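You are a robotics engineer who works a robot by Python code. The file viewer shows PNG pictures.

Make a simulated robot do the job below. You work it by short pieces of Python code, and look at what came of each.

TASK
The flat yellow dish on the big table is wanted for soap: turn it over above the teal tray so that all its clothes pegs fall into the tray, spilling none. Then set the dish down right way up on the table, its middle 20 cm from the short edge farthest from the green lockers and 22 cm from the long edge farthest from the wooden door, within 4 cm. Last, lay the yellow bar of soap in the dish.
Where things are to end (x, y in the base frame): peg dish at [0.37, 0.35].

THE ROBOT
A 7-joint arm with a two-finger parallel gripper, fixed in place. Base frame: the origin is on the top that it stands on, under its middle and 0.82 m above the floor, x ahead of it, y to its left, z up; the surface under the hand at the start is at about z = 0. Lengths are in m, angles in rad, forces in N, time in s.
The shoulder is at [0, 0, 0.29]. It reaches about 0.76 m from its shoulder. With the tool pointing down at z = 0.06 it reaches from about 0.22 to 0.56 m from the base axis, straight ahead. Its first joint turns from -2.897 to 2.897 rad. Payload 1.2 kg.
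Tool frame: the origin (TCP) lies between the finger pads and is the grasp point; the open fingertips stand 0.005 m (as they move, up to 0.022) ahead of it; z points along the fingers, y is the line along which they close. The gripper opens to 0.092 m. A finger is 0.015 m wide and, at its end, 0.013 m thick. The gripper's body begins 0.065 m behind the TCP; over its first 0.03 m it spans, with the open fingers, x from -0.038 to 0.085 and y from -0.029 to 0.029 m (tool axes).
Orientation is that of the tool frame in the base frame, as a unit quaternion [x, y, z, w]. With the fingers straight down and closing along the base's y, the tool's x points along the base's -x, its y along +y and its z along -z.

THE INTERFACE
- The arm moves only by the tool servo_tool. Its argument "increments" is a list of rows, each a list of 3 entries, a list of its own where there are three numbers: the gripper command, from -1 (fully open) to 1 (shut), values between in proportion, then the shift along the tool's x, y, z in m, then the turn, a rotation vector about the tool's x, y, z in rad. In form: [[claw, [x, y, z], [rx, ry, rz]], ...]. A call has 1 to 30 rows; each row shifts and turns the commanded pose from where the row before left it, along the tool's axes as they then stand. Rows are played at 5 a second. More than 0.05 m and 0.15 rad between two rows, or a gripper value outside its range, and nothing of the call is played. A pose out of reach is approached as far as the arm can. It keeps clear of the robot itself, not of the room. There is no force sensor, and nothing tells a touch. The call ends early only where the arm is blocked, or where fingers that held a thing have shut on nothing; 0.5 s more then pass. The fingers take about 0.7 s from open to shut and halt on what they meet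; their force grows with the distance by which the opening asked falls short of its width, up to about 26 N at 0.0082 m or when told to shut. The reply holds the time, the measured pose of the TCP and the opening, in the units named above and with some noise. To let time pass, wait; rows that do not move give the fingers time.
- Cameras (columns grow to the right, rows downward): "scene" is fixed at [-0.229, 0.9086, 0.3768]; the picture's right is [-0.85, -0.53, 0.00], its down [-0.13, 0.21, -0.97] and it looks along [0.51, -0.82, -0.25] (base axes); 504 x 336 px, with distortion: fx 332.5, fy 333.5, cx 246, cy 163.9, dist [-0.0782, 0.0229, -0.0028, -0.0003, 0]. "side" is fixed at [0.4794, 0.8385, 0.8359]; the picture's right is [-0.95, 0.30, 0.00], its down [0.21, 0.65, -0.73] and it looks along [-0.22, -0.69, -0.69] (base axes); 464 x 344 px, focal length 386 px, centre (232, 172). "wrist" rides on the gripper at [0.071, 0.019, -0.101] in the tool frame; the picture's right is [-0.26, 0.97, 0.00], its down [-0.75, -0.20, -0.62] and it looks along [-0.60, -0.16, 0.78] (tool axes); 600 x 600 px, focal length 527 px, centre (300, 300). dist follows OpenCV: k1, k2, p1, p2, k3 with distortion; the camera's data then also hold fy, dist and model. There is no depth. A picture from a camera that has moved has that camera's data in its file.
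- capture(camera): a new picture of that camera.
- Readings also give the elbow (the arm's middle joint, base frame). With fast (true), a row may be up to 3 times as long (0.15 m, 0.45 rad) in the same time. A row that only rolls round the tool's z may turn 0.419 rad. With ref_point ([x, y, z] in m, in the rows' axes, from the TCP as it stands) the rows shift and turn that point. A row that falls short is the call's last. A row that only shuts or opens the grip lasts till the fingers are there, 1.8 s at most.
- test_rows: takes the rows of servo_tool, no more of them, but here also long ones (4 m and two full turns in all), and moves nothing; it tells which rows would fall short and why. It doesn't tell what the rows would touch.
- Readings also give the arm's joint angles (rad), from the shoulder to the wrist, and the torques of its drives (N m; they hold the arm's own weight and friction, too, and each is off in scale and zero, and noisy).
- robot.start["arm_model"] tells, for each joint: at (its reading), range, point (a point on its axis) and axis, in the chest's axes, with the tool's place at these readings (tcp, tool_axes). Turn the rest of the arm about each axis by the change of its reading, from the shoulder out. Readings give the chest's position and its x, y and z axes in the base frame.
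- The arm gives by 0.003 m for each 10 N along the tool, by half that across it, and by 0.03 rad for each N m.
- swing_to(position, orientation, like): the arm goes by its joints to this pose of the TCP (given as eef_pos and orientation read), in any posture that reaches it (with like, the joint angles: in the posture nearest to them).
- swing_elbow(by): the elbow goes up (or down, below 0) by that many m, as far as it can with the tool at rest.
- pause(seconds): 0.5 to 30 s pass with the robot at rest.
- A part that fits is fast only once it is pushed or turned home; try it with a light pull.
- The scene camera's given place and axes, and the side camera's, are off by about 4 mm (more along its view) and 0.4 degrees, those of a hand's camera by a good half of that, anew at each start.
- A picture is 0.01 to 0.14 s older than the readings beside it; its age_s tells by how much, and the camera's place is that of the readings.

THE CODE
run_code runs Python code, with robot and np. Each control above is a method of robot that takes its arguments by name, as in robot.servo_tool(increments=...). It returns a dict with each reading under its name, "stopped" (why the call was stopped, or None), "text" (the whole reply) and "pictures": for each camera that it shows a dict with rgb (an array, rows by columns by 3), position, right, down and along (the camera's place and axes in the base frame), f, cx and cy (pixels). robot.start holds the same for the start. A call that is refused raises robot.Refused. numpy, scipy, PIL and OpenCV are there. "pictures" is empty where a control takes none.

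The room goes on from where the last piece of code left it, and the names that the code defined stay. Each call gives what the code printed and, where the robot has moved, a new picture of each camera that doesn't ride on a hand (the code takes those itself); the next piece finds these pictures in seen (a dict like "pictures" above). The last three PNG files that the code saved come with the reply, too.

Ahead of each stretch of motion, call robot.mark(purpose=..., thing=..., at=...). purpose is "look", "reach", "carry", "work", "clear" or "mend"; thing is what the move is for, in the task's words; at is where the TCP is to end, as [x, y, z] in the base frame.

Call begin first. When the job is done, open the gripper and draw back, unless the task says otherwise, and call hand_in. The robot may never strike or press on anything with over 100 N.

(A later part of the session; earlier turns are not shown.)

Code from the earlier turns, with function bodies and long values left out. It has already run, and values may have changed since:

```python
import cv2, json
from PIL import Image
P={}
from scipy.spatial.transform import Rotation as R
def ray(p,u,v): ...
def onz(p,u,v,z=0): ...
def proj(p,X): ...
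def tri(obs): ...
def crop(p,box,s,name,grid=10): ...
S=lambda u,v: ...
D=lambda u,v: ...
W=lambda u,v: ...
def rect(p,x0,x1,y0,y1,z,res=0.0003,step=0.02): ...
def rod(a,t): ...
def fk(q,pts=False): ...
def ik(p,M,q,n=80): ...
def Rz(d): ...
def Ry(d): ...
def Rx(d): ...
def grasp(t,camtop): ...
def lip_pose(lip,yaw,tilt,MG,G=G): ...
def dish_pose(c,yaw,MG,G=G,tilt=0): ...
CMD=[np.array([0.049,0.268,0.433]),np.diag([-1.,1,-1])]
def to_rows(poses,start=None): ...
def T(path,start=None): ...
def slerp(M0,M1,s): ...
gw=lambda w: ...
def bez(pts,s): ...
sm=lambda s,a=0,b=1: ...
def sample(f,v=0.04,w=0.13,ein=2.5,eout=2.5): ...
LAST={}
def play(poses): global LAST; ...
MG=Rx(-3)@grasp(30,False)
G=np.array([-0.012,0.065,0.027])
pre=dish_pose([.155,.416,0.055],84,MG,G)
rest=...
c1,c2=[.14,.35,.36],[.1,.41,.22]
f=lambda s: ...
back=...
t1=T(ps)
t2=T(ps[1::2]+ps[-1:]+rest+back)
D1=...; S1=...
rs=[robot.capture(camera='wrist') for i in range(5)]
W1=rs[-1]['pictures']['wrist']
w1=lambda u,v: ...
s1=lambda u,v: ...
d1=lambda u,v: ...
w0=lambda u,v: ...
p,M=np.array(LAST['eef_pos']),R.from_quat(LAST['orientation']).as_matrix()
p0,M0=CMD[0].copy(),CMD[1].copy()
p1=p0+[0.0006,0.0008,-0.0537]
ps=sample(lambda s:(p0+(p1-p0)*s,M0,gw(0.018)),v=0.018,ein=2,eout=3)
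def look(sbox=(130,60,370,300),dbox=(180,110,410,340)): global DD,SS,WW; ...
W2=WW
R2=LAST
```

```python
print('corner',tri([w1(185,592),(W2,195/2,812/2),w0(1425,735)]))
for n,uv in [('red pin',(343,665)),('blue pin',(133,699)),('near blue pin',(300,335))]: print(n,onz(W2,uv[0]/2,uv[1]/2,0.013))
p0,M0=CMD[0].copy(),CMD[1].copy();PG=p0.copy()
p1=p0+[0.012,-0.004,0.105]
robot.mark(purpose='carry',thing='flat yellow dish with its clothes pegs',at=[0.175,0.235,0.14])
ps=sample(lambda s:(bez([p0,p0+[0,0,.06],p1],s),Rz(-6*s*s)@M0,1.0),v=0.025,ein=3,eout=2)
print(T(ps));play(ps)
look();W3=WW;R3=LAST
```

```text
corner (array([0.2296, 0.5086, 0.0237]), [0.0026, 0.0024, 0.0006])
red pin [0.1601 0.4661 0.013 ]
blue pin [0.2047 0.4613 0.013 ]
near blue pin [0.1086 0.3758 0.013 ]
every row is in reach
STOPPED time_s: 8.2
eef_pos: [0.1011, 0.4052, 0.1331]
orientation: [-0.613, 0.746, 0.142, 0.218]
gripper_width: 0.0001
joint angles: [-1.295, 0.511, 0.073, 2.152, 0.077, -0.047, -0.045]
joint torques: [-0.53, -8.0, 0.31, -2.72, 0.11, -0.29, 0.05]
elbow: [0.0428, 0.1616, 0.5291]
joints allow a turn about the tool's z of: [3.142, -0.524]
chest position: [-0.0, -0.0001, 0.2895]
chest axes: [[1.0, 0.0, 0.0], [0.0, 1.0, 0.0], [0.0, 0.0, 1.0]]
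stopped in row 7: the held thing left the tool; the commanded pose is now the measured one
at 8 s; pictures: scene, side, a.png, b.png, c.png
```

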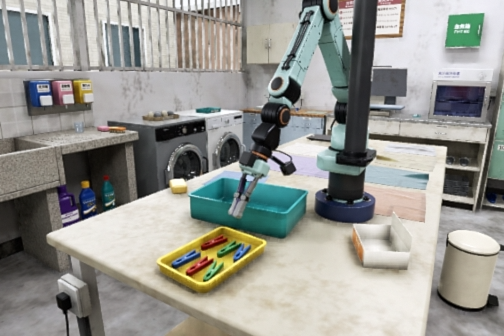

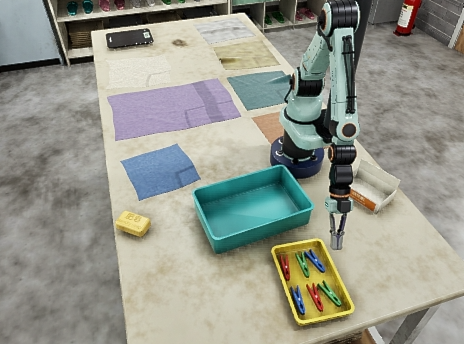

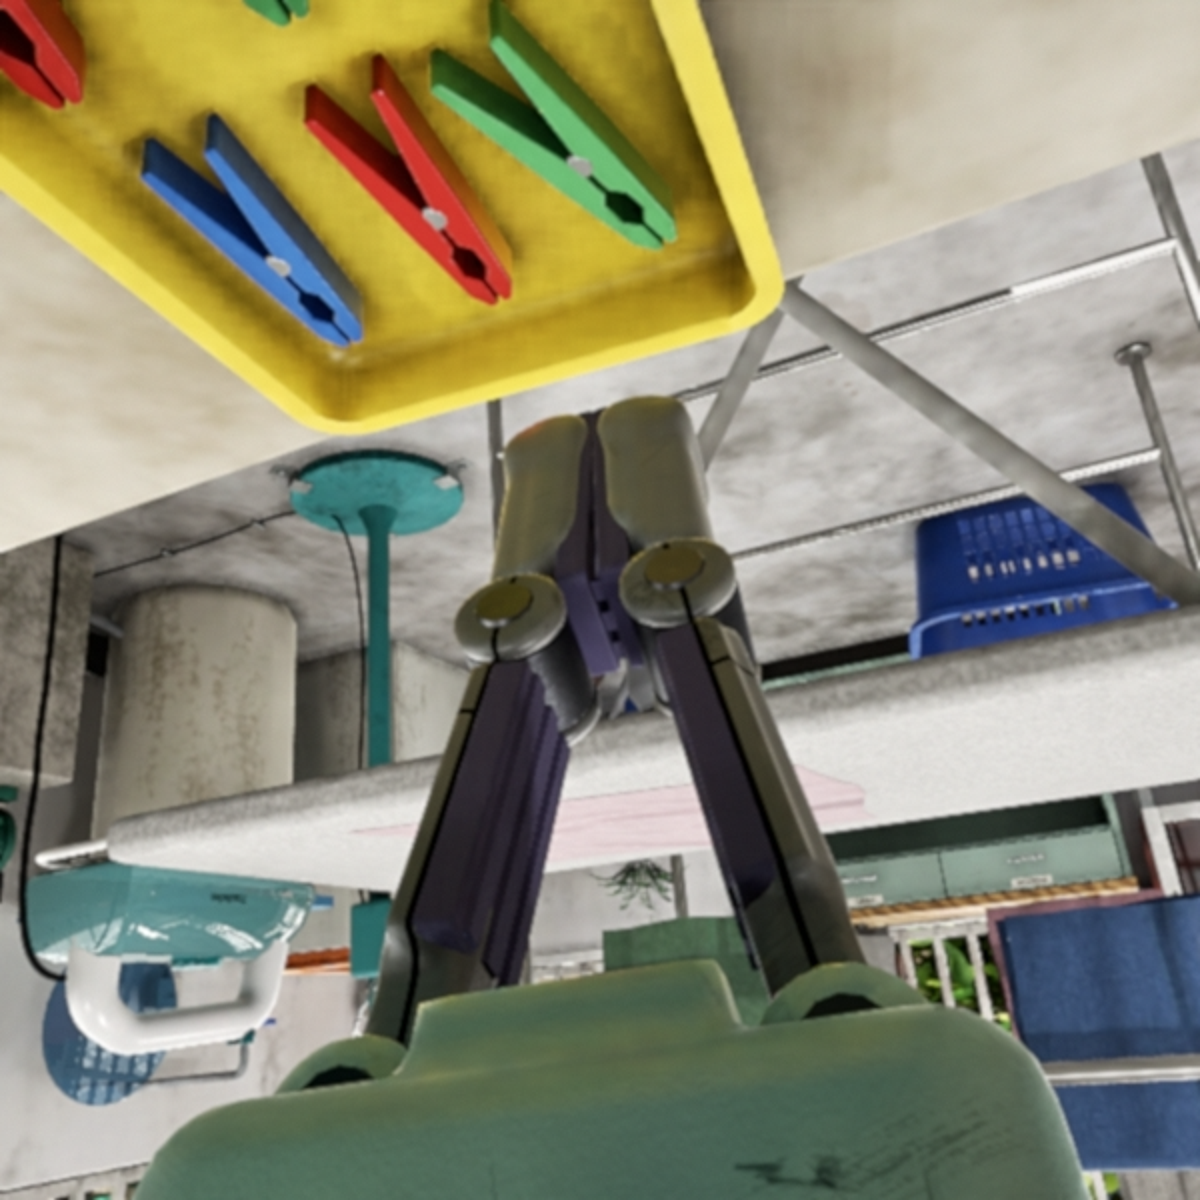

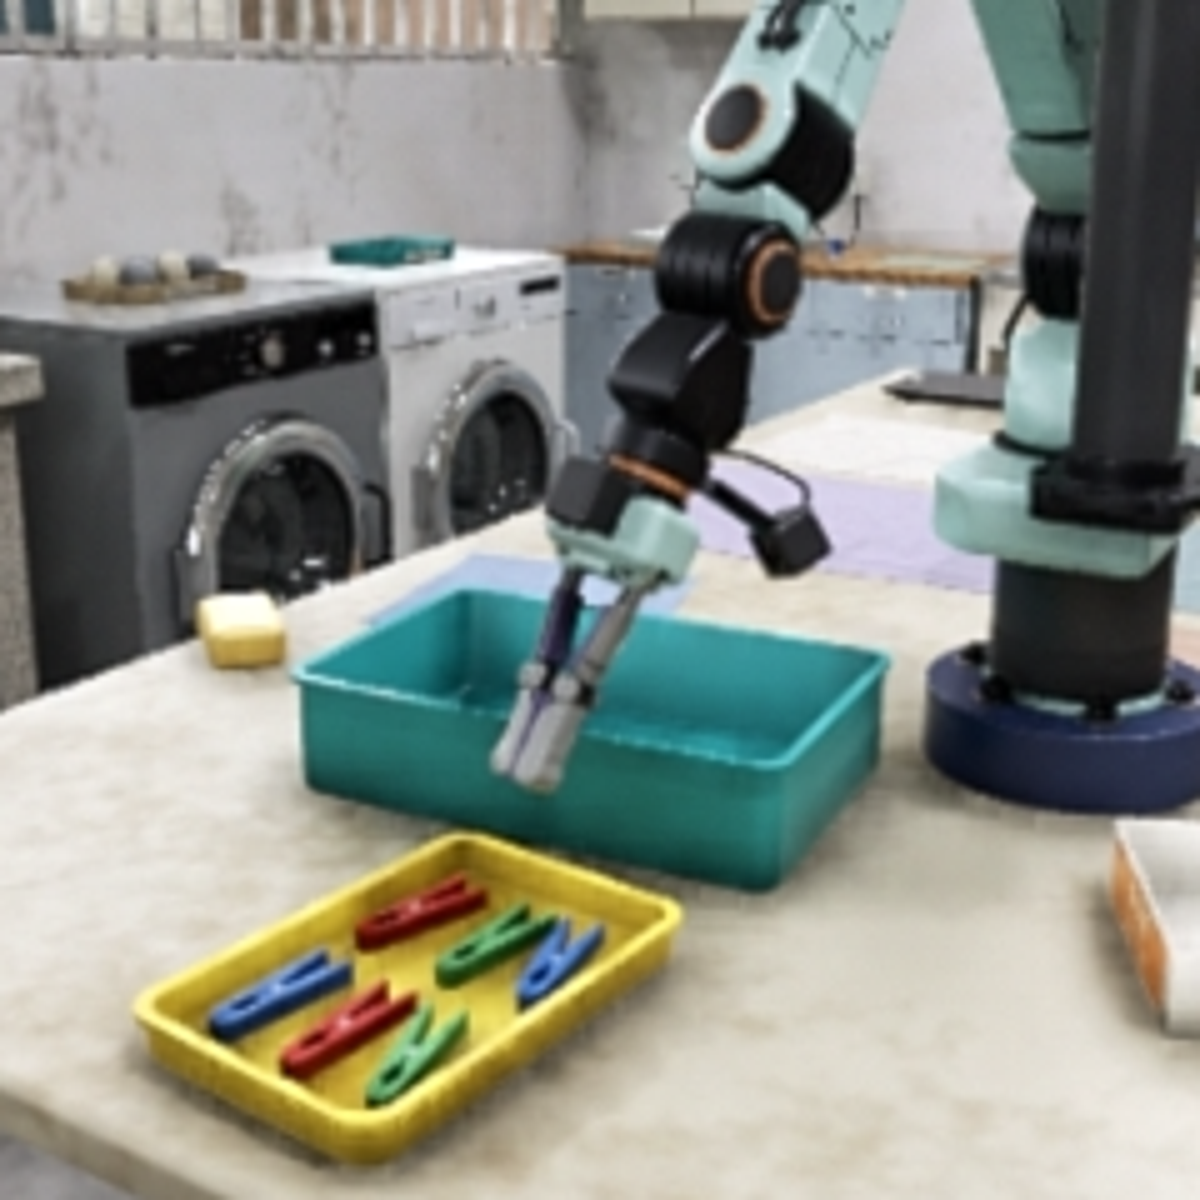

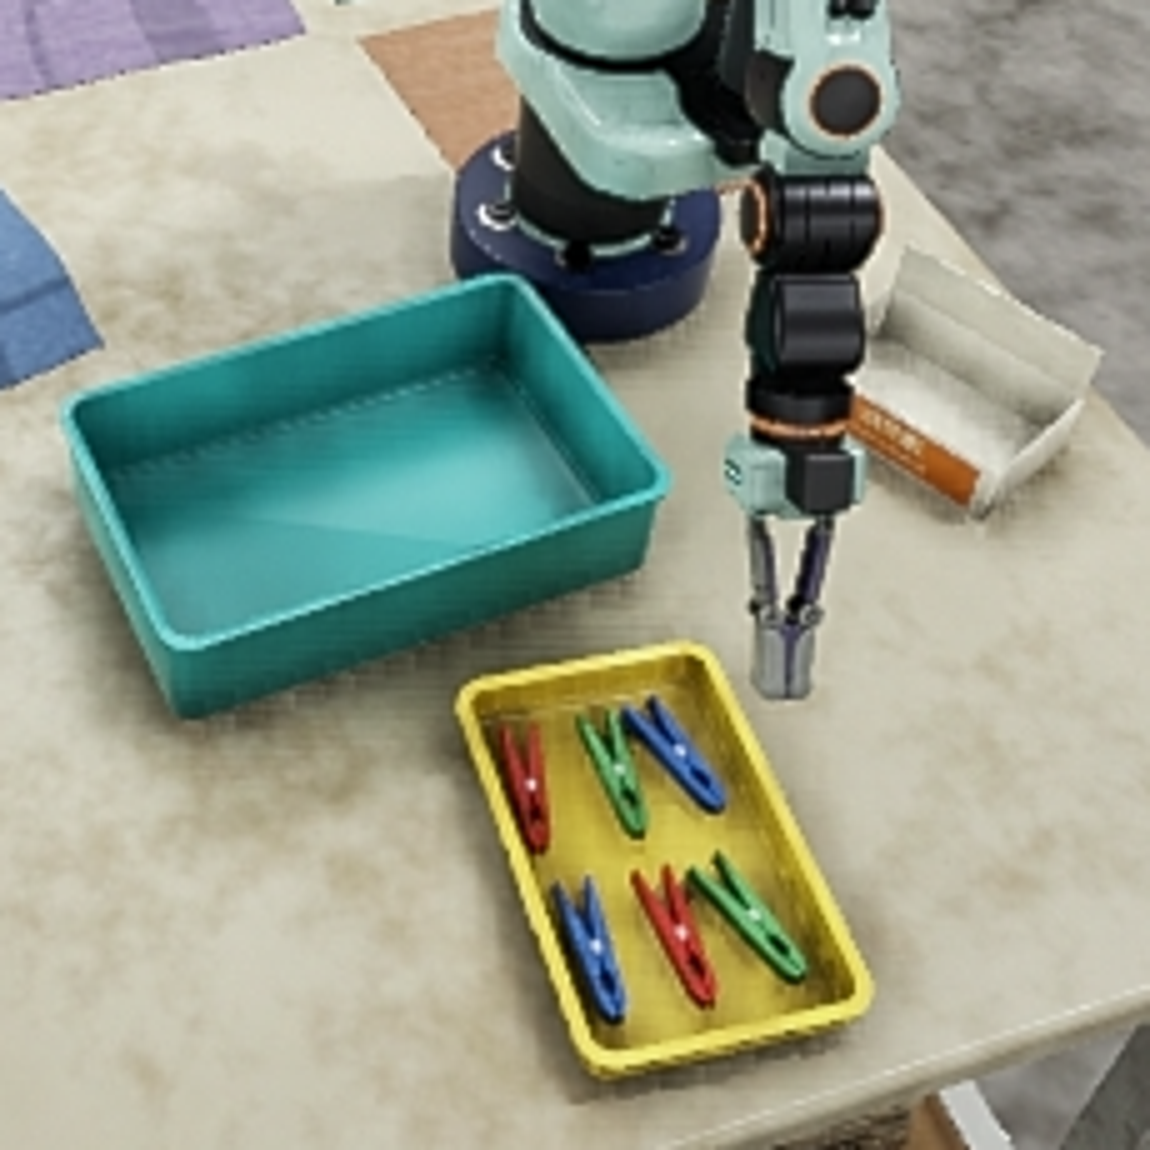

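```python
CMD[0]=np.array(R3['eef_pos']);CMD[1]=R.from_quat(R3['orientation']).as_matrix()
print(R2['text'])
def big(p,box,s): return np.array(Image.fromarray(p['rgb']).crop(box).resize(((box[2]-box[0])*s,(box[3]-box[1])*s),Image.BICUBIC))
gam=lambda a:(255*(a/255.)**0.6).astype('u1')
Image.fromarray(gam(np.hstack([big(w,(200,170,400,400),4) for w in (W2,W3)]))).save('a.png')
p,M=np.array(R2['eef_pos']),R.from_quat(R2['orientation']).as_matrix()
for uv in [(275,0),(450,290),(560,470),(420,0),(520,220),(610,420),(633,468)]:
    print(uv,[M.T@(onz(W2,uv[0]/2,uv[1]/2,z)-p) for z in (0.024,0.027)])
Image.fromarray(np.hstack([rect(W3,0.06,0.25,0.40,0.54,z,0.00025,0.01) for z in [0.027,0.013]])).save('b.png')
Image.fromarray(gam(np.hstack([big(P['wrist'],(0,260,200,560),4),big(P['wrist'],(440,170,600,470),4)]))).save('c.png')
```

```text
time_s: 6.3
eef_pos: [0.089, 0.4115, 0.0278]
orientation: [-0.651, 0.713, 0.156, 0.208]
gripper_width: 0.0033
joint angles: [-1.302, 0.86, 0.054, 2.084, 0.012, -0.328, -0.15]
joint torques: [0.08, -8.48, 0.43, -1.75, -0.07, -0.31, -0.17]
elbow: [0.0602, 0.231, 0.4563]
joints allow a turn about the tool's z of: [3.316, -0.175]
chest position: [-0.0, -0.0001, 0.2895]
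chest axes: [[1.0, 0.0, 0.0], [0.0, 1.0, 0.0], [0.0, 0.0, 1.0]]
(275, 0) [array([ 0.0673, -0.002 , -0.0344]), array([ 0.0676, -0.0009, -0.0381])]
(450, 290) [array([ 0.0437, -0.0019, -0.0208]), array([ 0.0453, -0.0007, -0.0252])]
(560, 470) [array([ 0.0159, -0.0015, -0.0047]), array([ 0.019 , -0.0004, -0.01  ])]
(420, 0) [array([ 0.065 ,  0.0057, -0.0335]), array([ 0.0654,  0.0064, -0.0373])]
(520, 220) [array([ 0.0486,  0.0058, -0.024 ]), array([ 0.0499,  0.0065, -0.0283])]
(610, 420) [array([ 0.0227,  0.0059, -0.009 ]), array([ 0.0254,  0.0066, -0.0141])]
(633, 468) [array([ 0.0134,  0.006 , -0.0037]), array([ 0.0167,  0.0067, -0.0091])]
at 8 s; pictures: a.png, b.png, c.png
```

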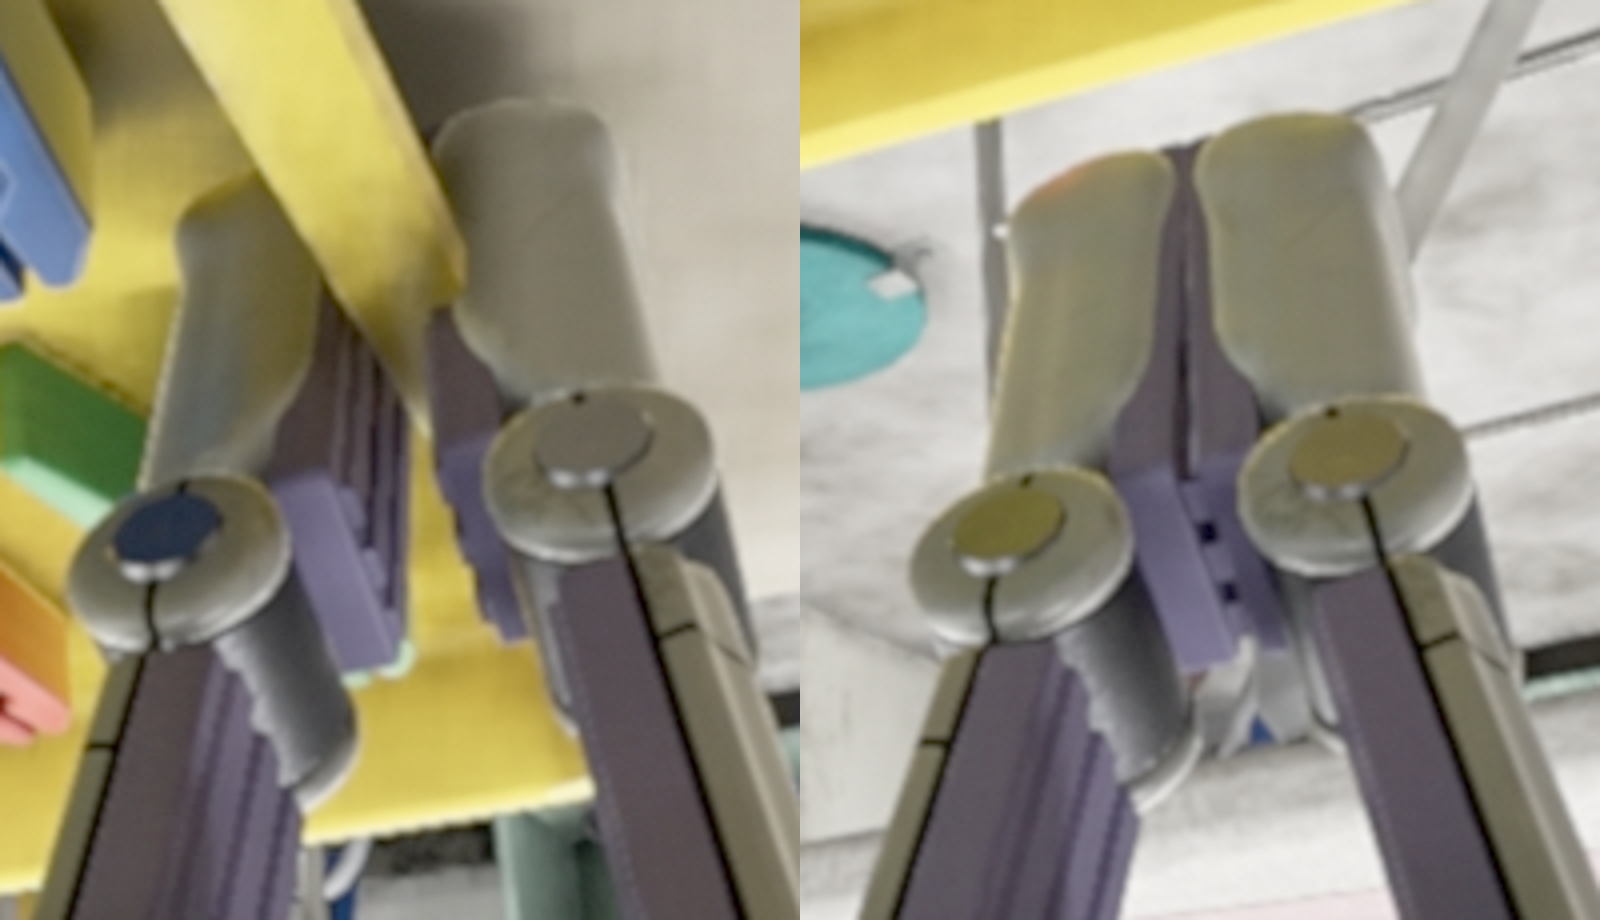

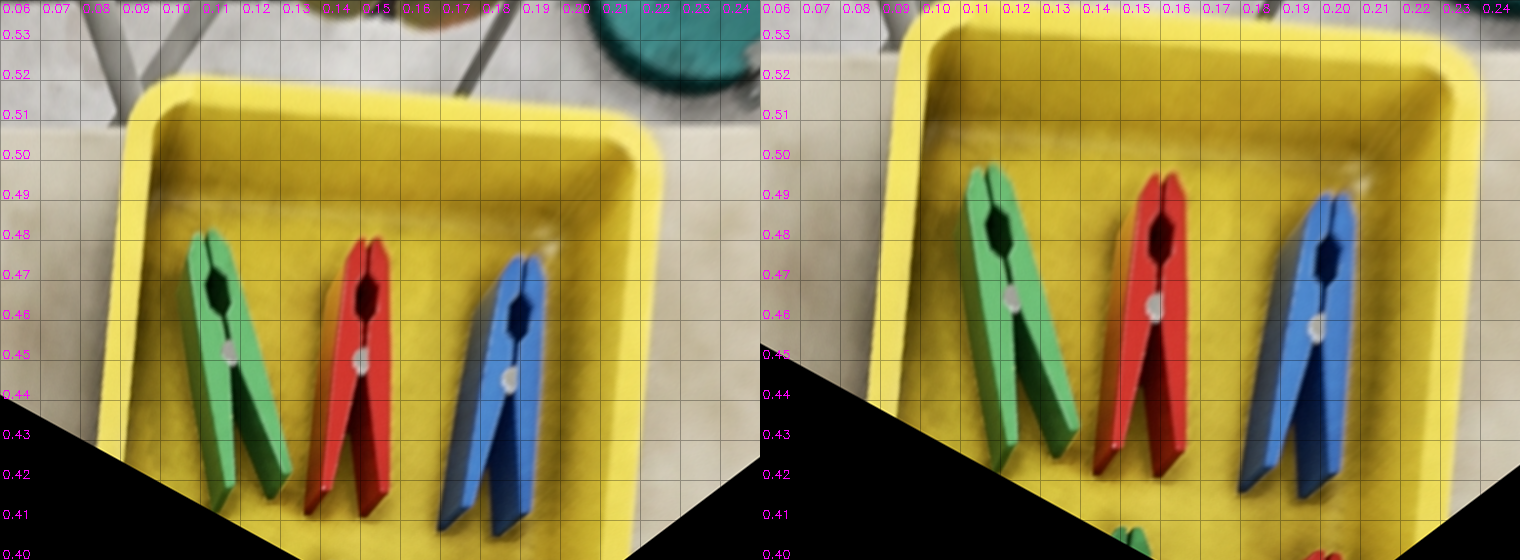

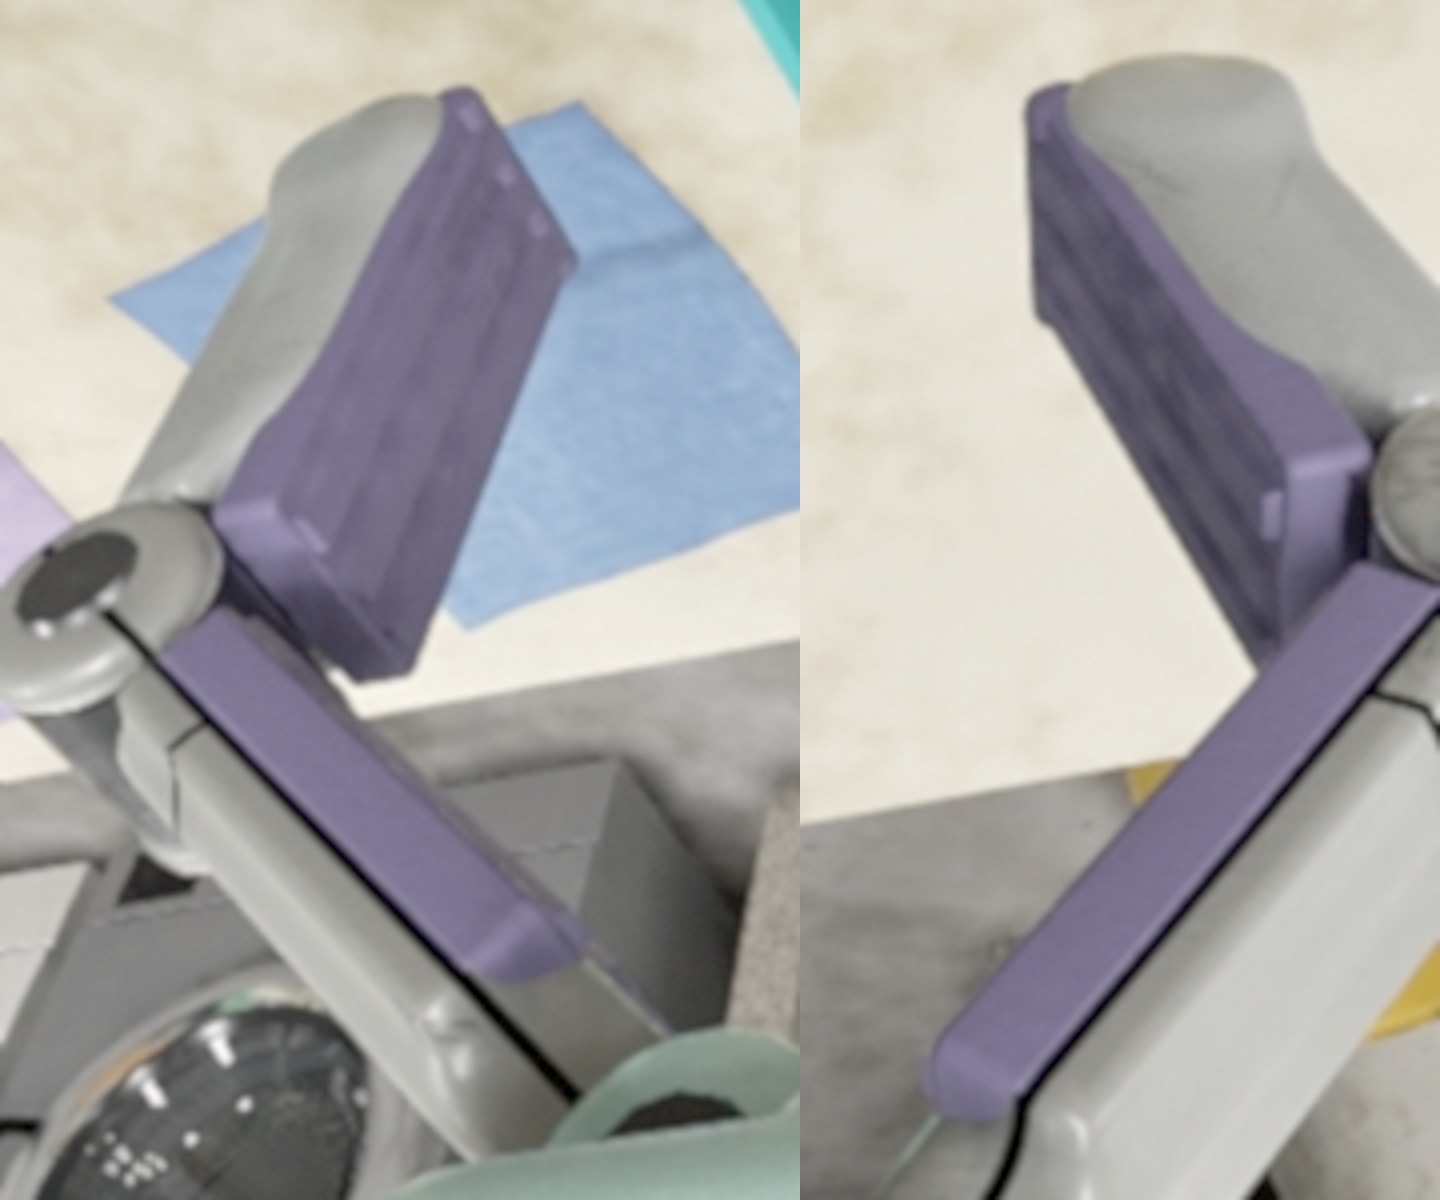

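```python
MG=grasp(30,False)
p0,M0=CMD[0].copy(),CMD[1].copy()
p1=np.array([0.0885,0.4125,0.0262]);M1=Rz(84.6)@MG
robot.mark(purpose='mend',thing='flat yellow dish',at=p1.tolist())
ps=sample(lambda s:(bez([p0,p1+[0,0,.07],p1+[0,0,.04],p1],s),slerp(M0,M1,sm(s,0,0.6)),gw(0.02)),v=lambda s:0.025-0.012*s,ein=2,eout=3)
print(len(ps),T(ps));play(ps+[(p1,M1,1.0)])
look();W4=WW;R4=LAST;S4=SS;D4=DD;print(LAST['text'])
```

```text
9 every row is in reach
t 10.9 pos [0.0887, 0.4125, 0.0268] err [0.0002 0.     0.0006] rot err [0.0035 0.0007 0.0037] w 0.003 q [-1.244, 0.871, 0.082, 2.073, -0.038, -0.319, -0.201] elbow [0.0765, 0.231, 0.4532]
time_s: 10.9
eef_pos: [0.0887, 0.4125, 0.0268]
orientation: [-0.651, 0.713, 0.176, 0.192]
gripper_width: 0.003
joint angles: [-1.244, 0.871, 0.082, 2.073, -0.038, -0.319, -0.201]
joint torques: [0.34, -7.57, 0.23, -0.91, -0.08, 0.02, -0.04]
elbow: [0.0765, 0.231, 0.4532]
joints allow a turn about the tool's z of: [3.316, -0.698]
chest position: [-0.0, -0.0001, 0.2895]
chest axes: [[1.0, 0.0, 0.0], [0.0, 1.0, 0.0], [0.0, 0.0, 1.0]]
at 11 s; pictures: scene, side, a.png, b.png, c.png
```

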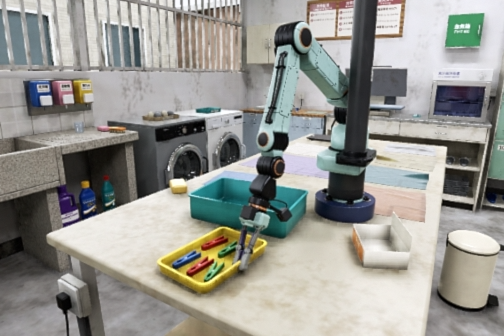

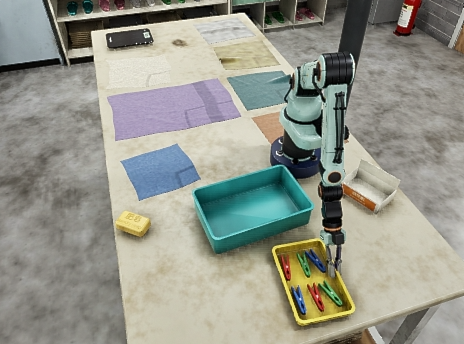

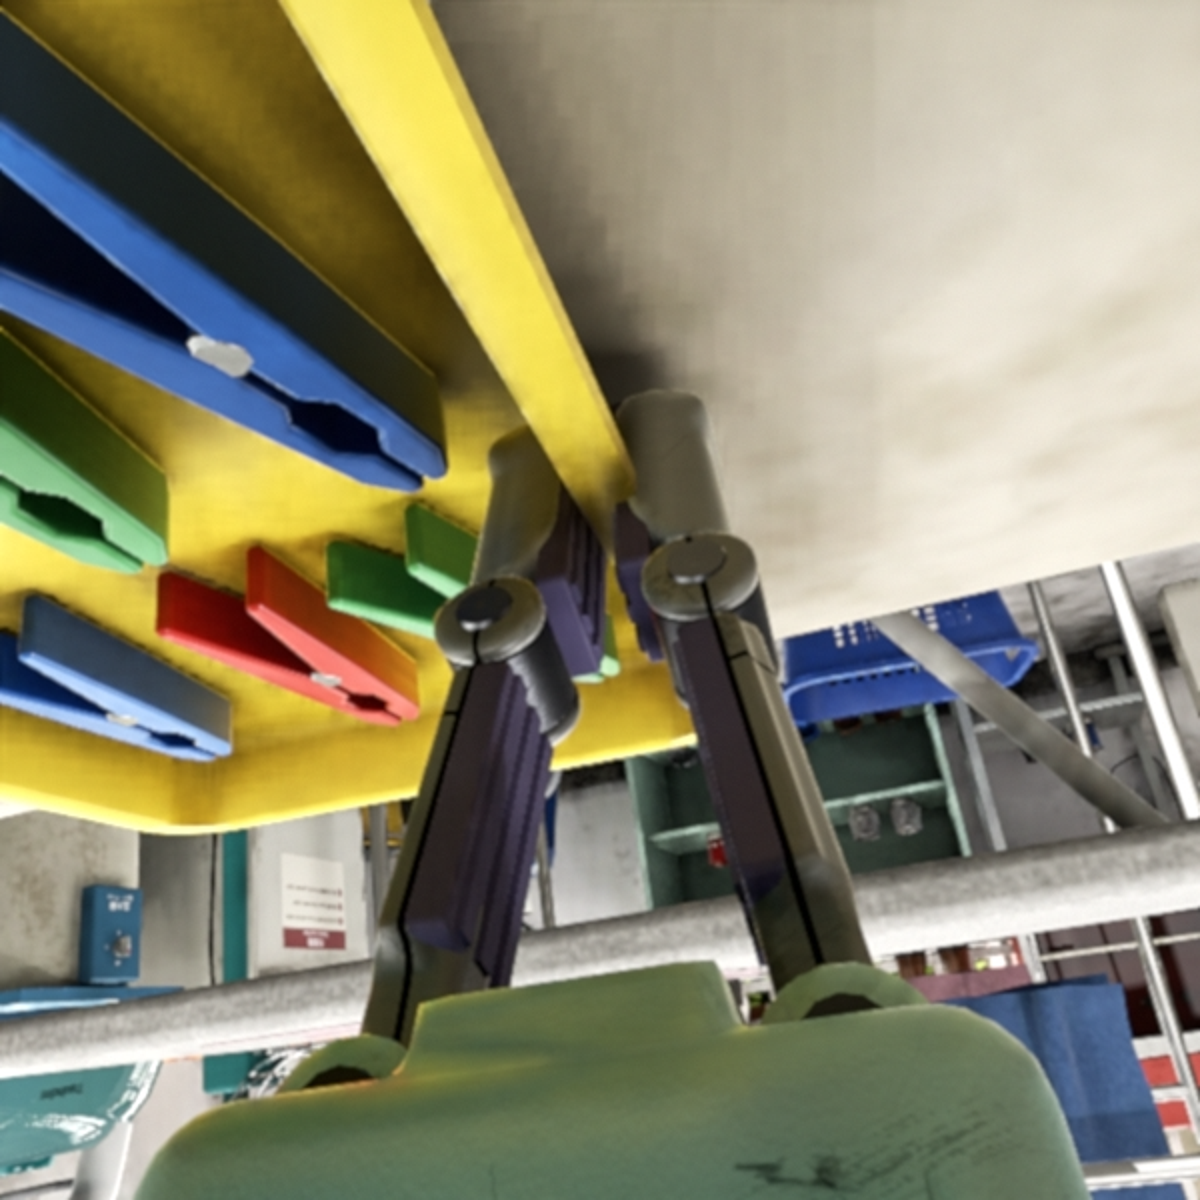

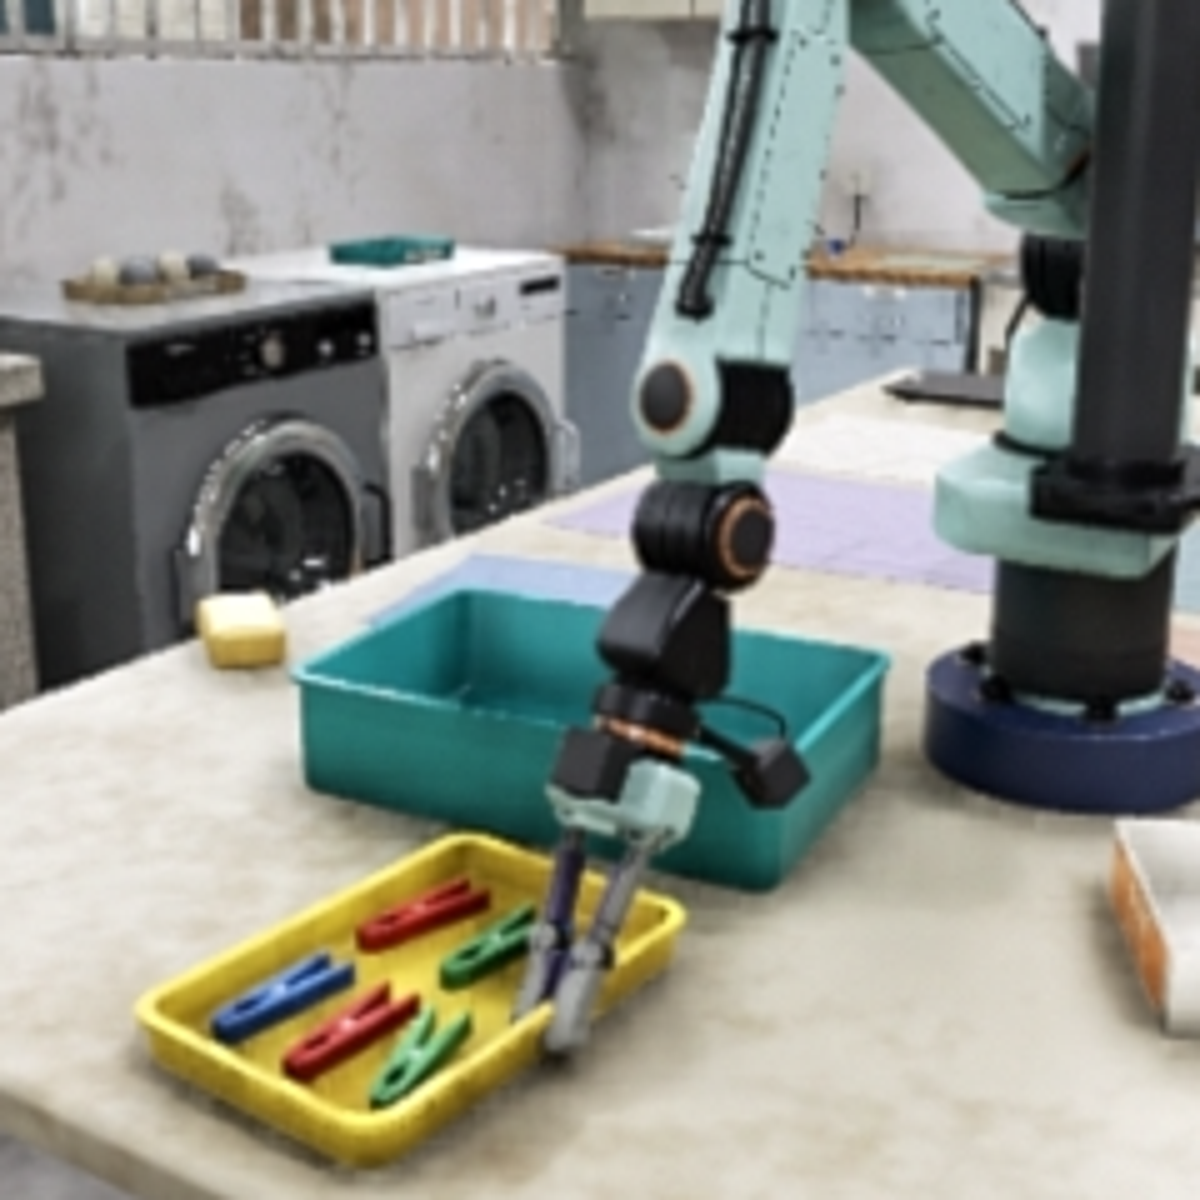

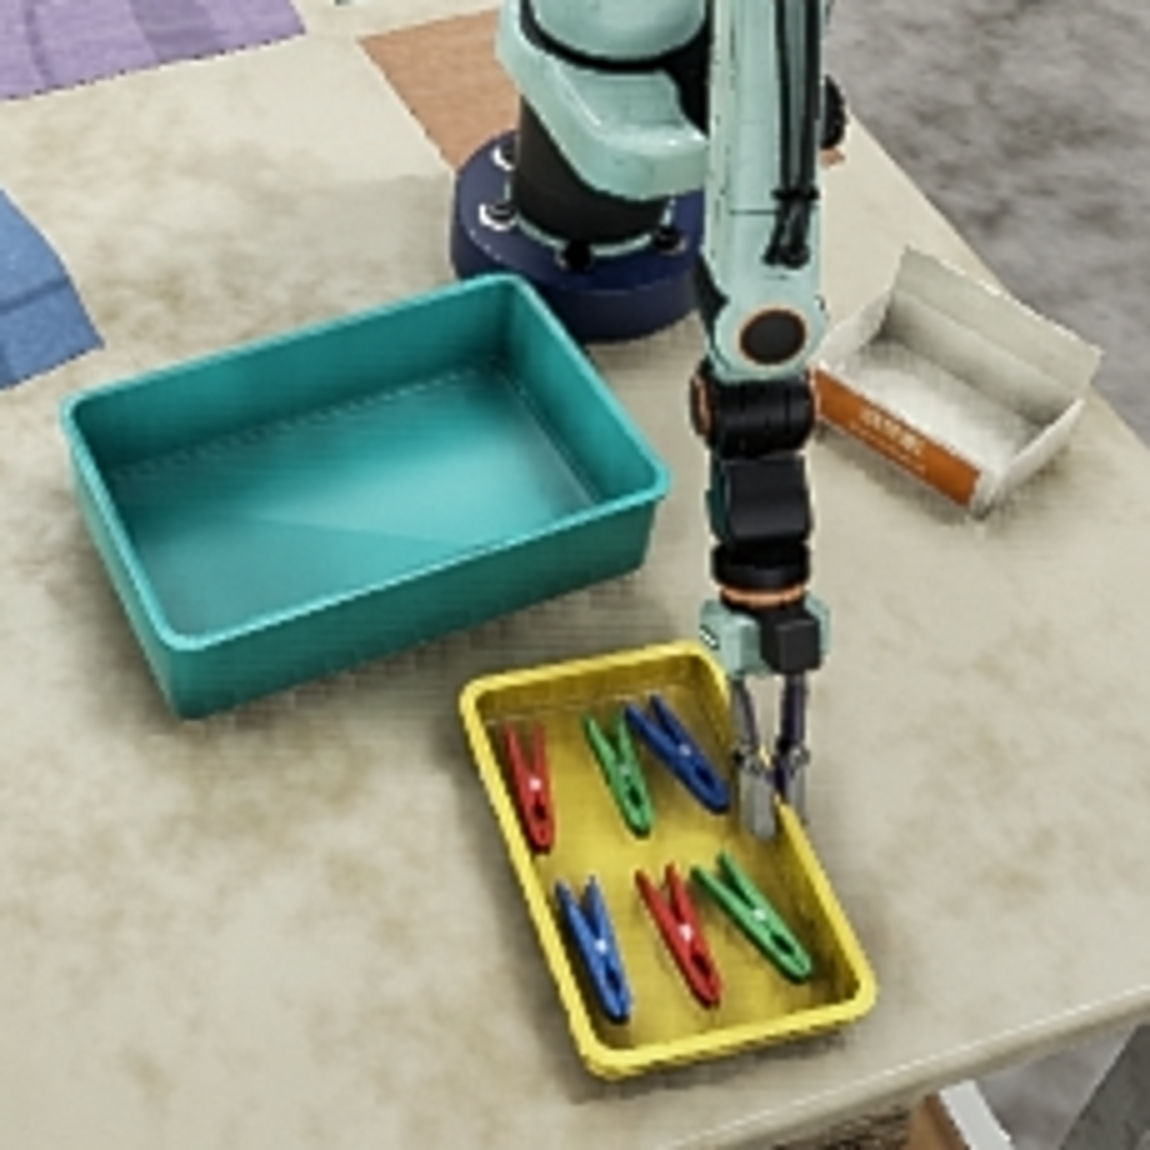

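```python
p0,M0=CMD[0].copy(),CMD[1].copy();PG=p0.copy()
robot.mark(purpose='carry',thing='flat yellow dish with its clothes pegs',at=[0.175,0.235,0.14])
play([(p0+[0,0,z],M0,1.0) for z in (0.002,0.006,0.010,0.012)])
look();W5=WW;R5=LAST;print(LAST['text'])
Image.fromarray(np.hstack([big(W4,(0,0,400,450),2),big(W5,(0,0,400,450),2)])).save('a.png')
```

```text
t 12.2 pos [0.0888, 0.4121, 0.0378] err [ 0.0003 -0.0004 -0.0004] rot err [0.001  0.0063 0.0051] w 0.003 q [-1.239, 0.833, 0.086, 2.084, -0.044, -0.288, -0.199] elbow [0.0735, 0.2216, 0.4649]
time_s: 12.2
eef_pos: [0.0888, 0.4121, 0.0378]
orientation: [-0.651, 0.713, 0.177, 0.189]
gripper_width: 0.003
joint angles: [-1.239, 0.833, 0.086, 2.084, -0.044, -0.288, -0.199]
joint torques: [-0.17, -10.38, 0.36, -2.05, 0.01, -0.53, -0.08]
elbow: [0.0735, 0.2216, 0.4649]
joints allow a turn about the tool's z of: [3.316, -0.698]
chest position: [-0.0, -0.0001, 0.2895]
chest axes: [[1.0, 0.0, 0.0], [0.0, 1.0, 0.0], [0.0, 0.0, 1.0]]
at 12 s; pictures: scene, side, b.png, c.png, a.png
```

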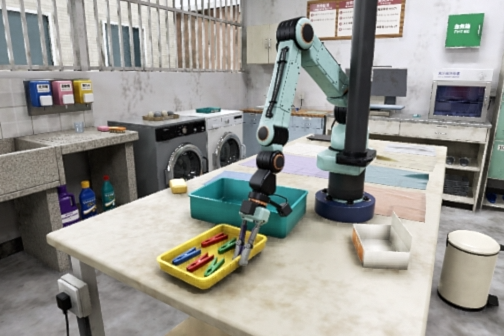

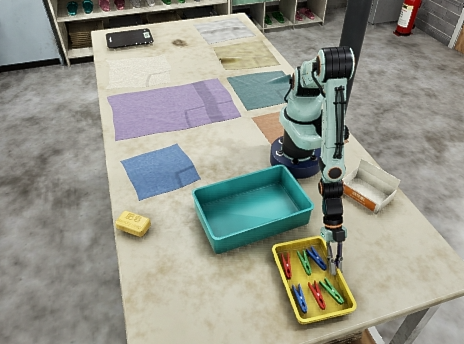

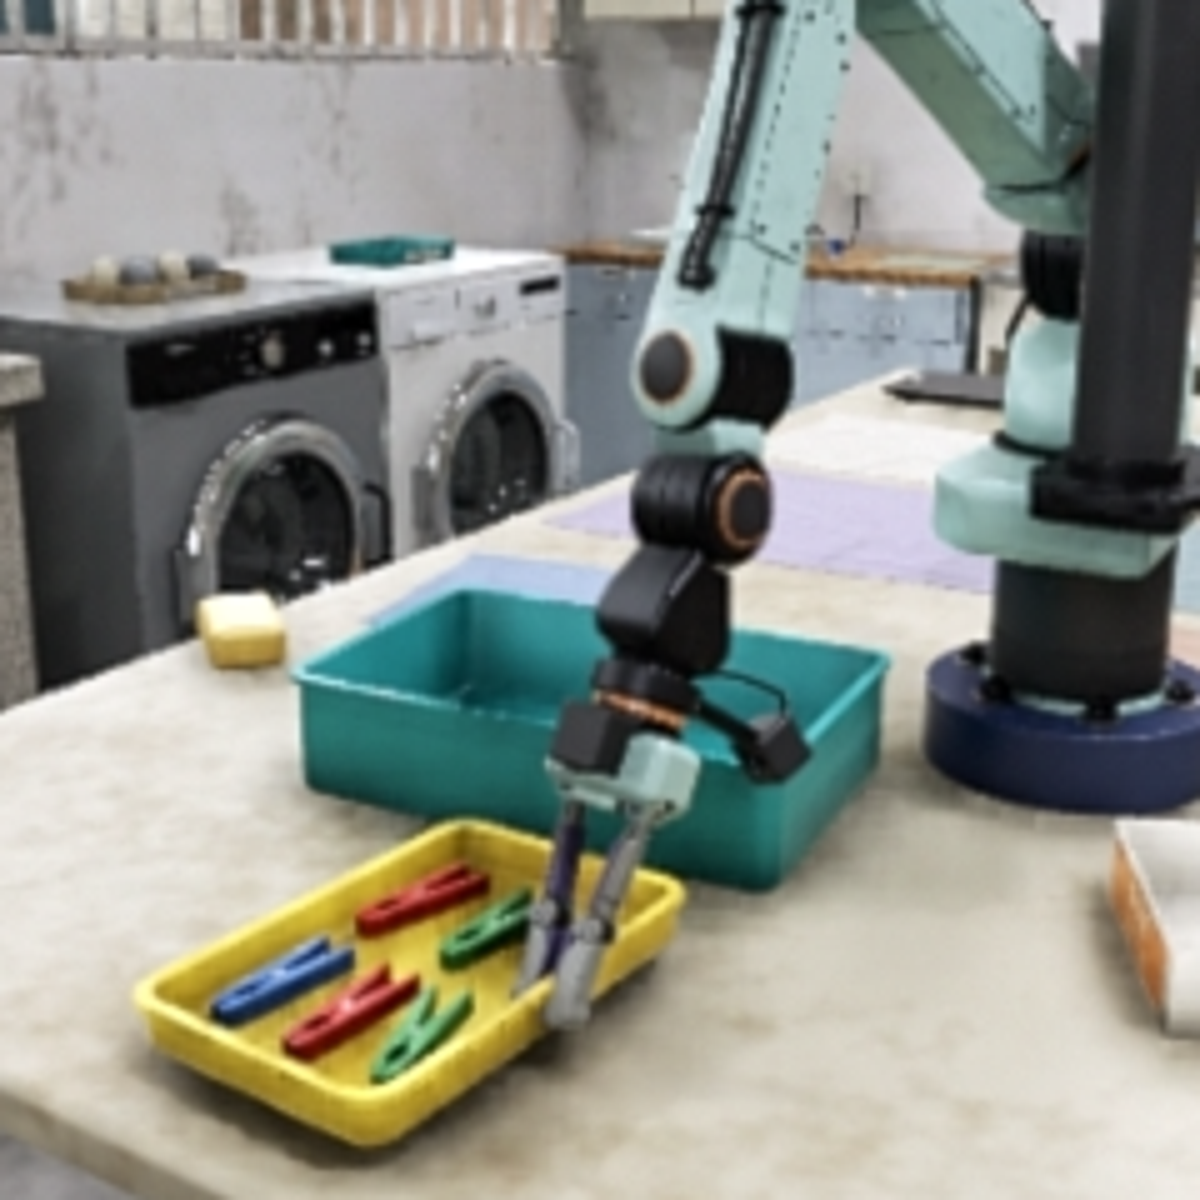

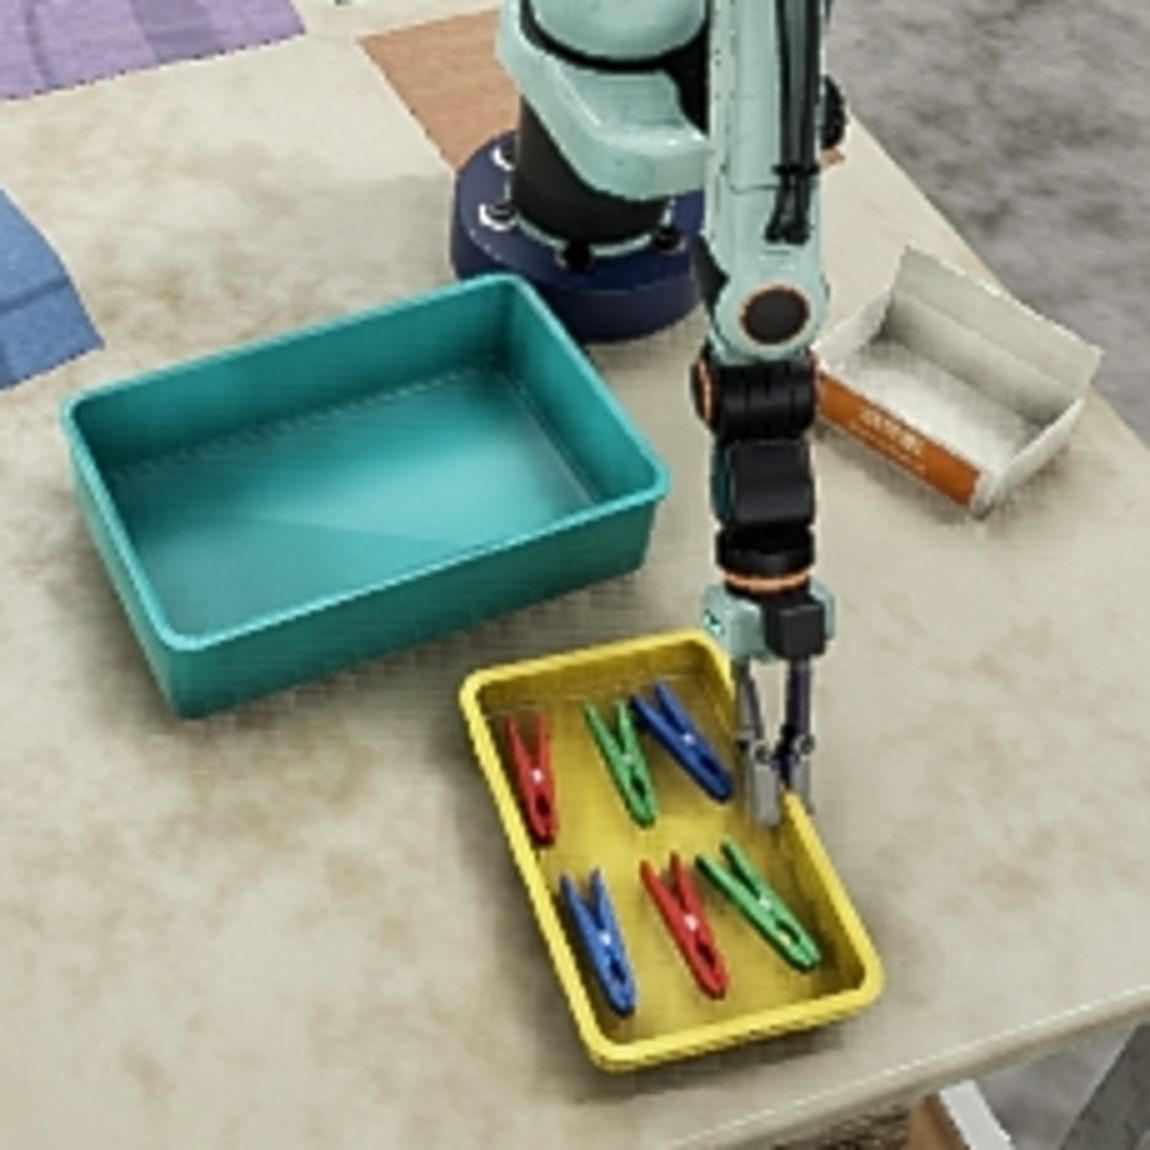

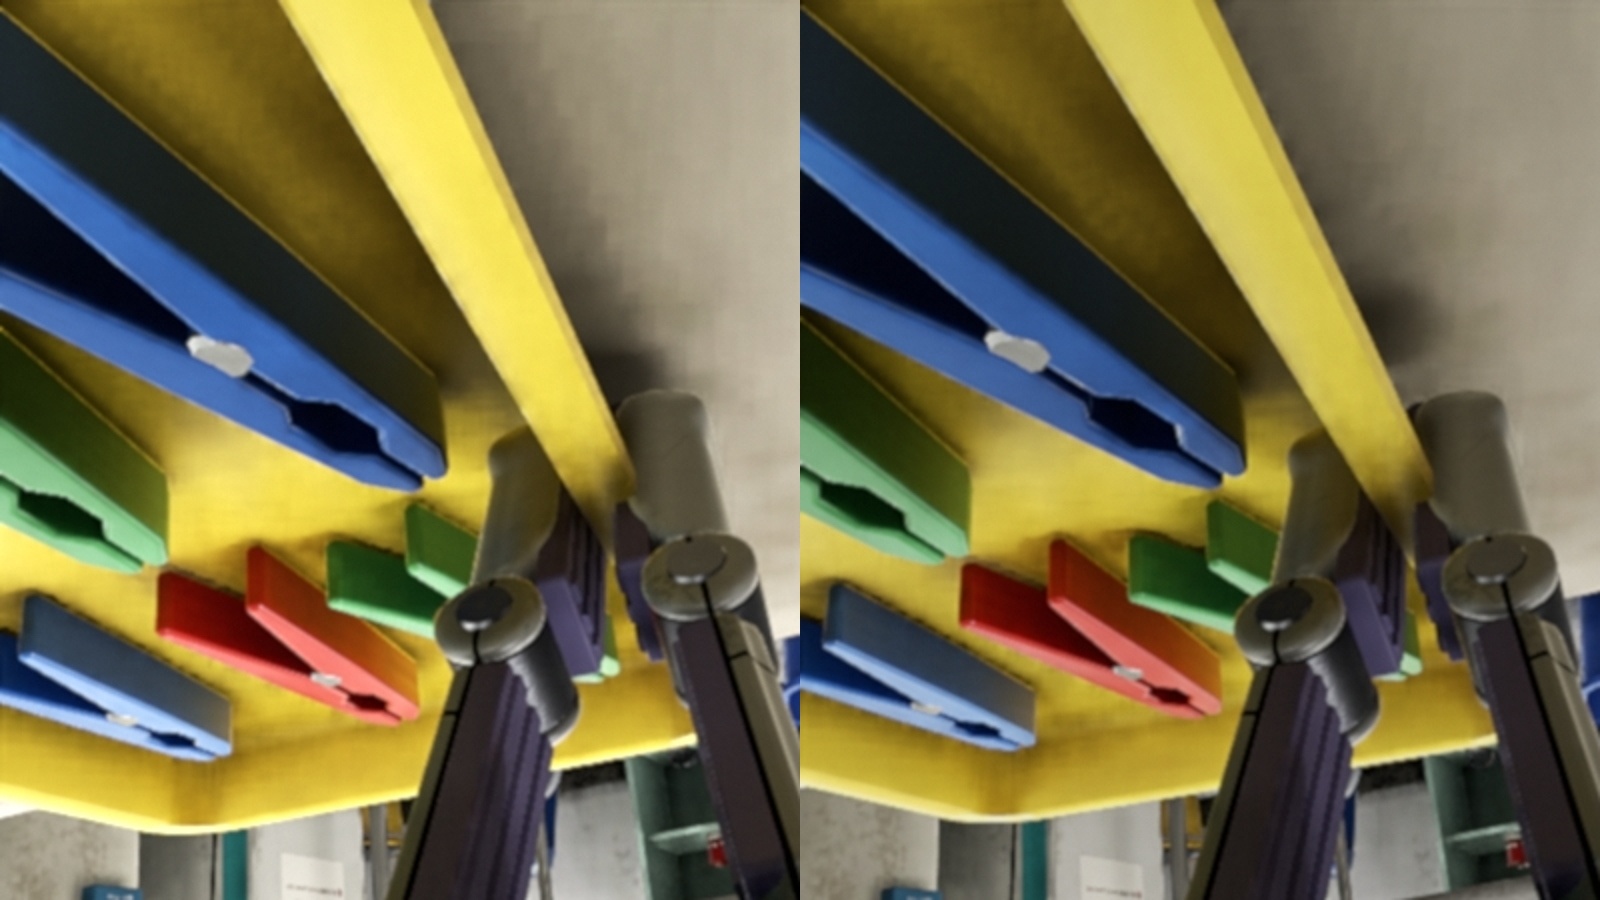

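```python
import time
def flow(A,B,pts):
    a=cv2.cvtColor(A['rgb'],cv2.COLOR_RGB2GRAY);b=cv2.cvtColor(B['rgb'],cv2.COLOR_RGB2GRAY)
    p=np.array(pts,'f4').reshape(-1,1,2);q,st,_=cv2.calcOpticalFlowPyrLK(a,b,p,None,winSize=(25,25));return (q-p).reshape(-1,2).round(2).tolist()
pts=[(109,176),(82,276),(85,285),(165,337),(15,295),(200,240)]
for i in range(3):
    time.sleep(0.7)
    r=robot.capture(camera='wrist');W6=r['pictures']['wrist'];print(r['text'],flow(W5,W6,pts))
Image.fromarray(np.hstack([big(W5,(0,0,400,450),2),big(W6,(0,0,400,450),2)])).save('a.png')
```

```text
taken [[0.550000011920929, 0.11999999731779099], [0.2800000011920929, 0.6899999976158142], [0.4699999988079071, 1.090000033378601], [0.009999999776482582, -0.11999999731779099], [0.6299999952316284, 1.2699999809265137], [-0.03999999910593033, -0.1599999964237213]]
taken [[0.25, 0.05999999865889549], [0.11999999731779099, 0.3100000023841858], [0.20999999344348907, 0.49000000953674316], [0.009999999776482582, -0.05000000074505806], [0.27000001072883606, 0.5600000023841858], [-0.019999999552965164, -0.07000000029802322]]
taken [[0.38999998569488525, 0.07999999821186066], [0.1899999976158142, 0.47999998927116394], [0.3199999928474426, 0.7400000095367432], [0.009999999776482582, -0.07999999821186066], [0.4099999964237213, 0.8500000238418579], [-0.03999999910593033, -0.10999999940395355]]
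at 12 s; pictures: a.png
```

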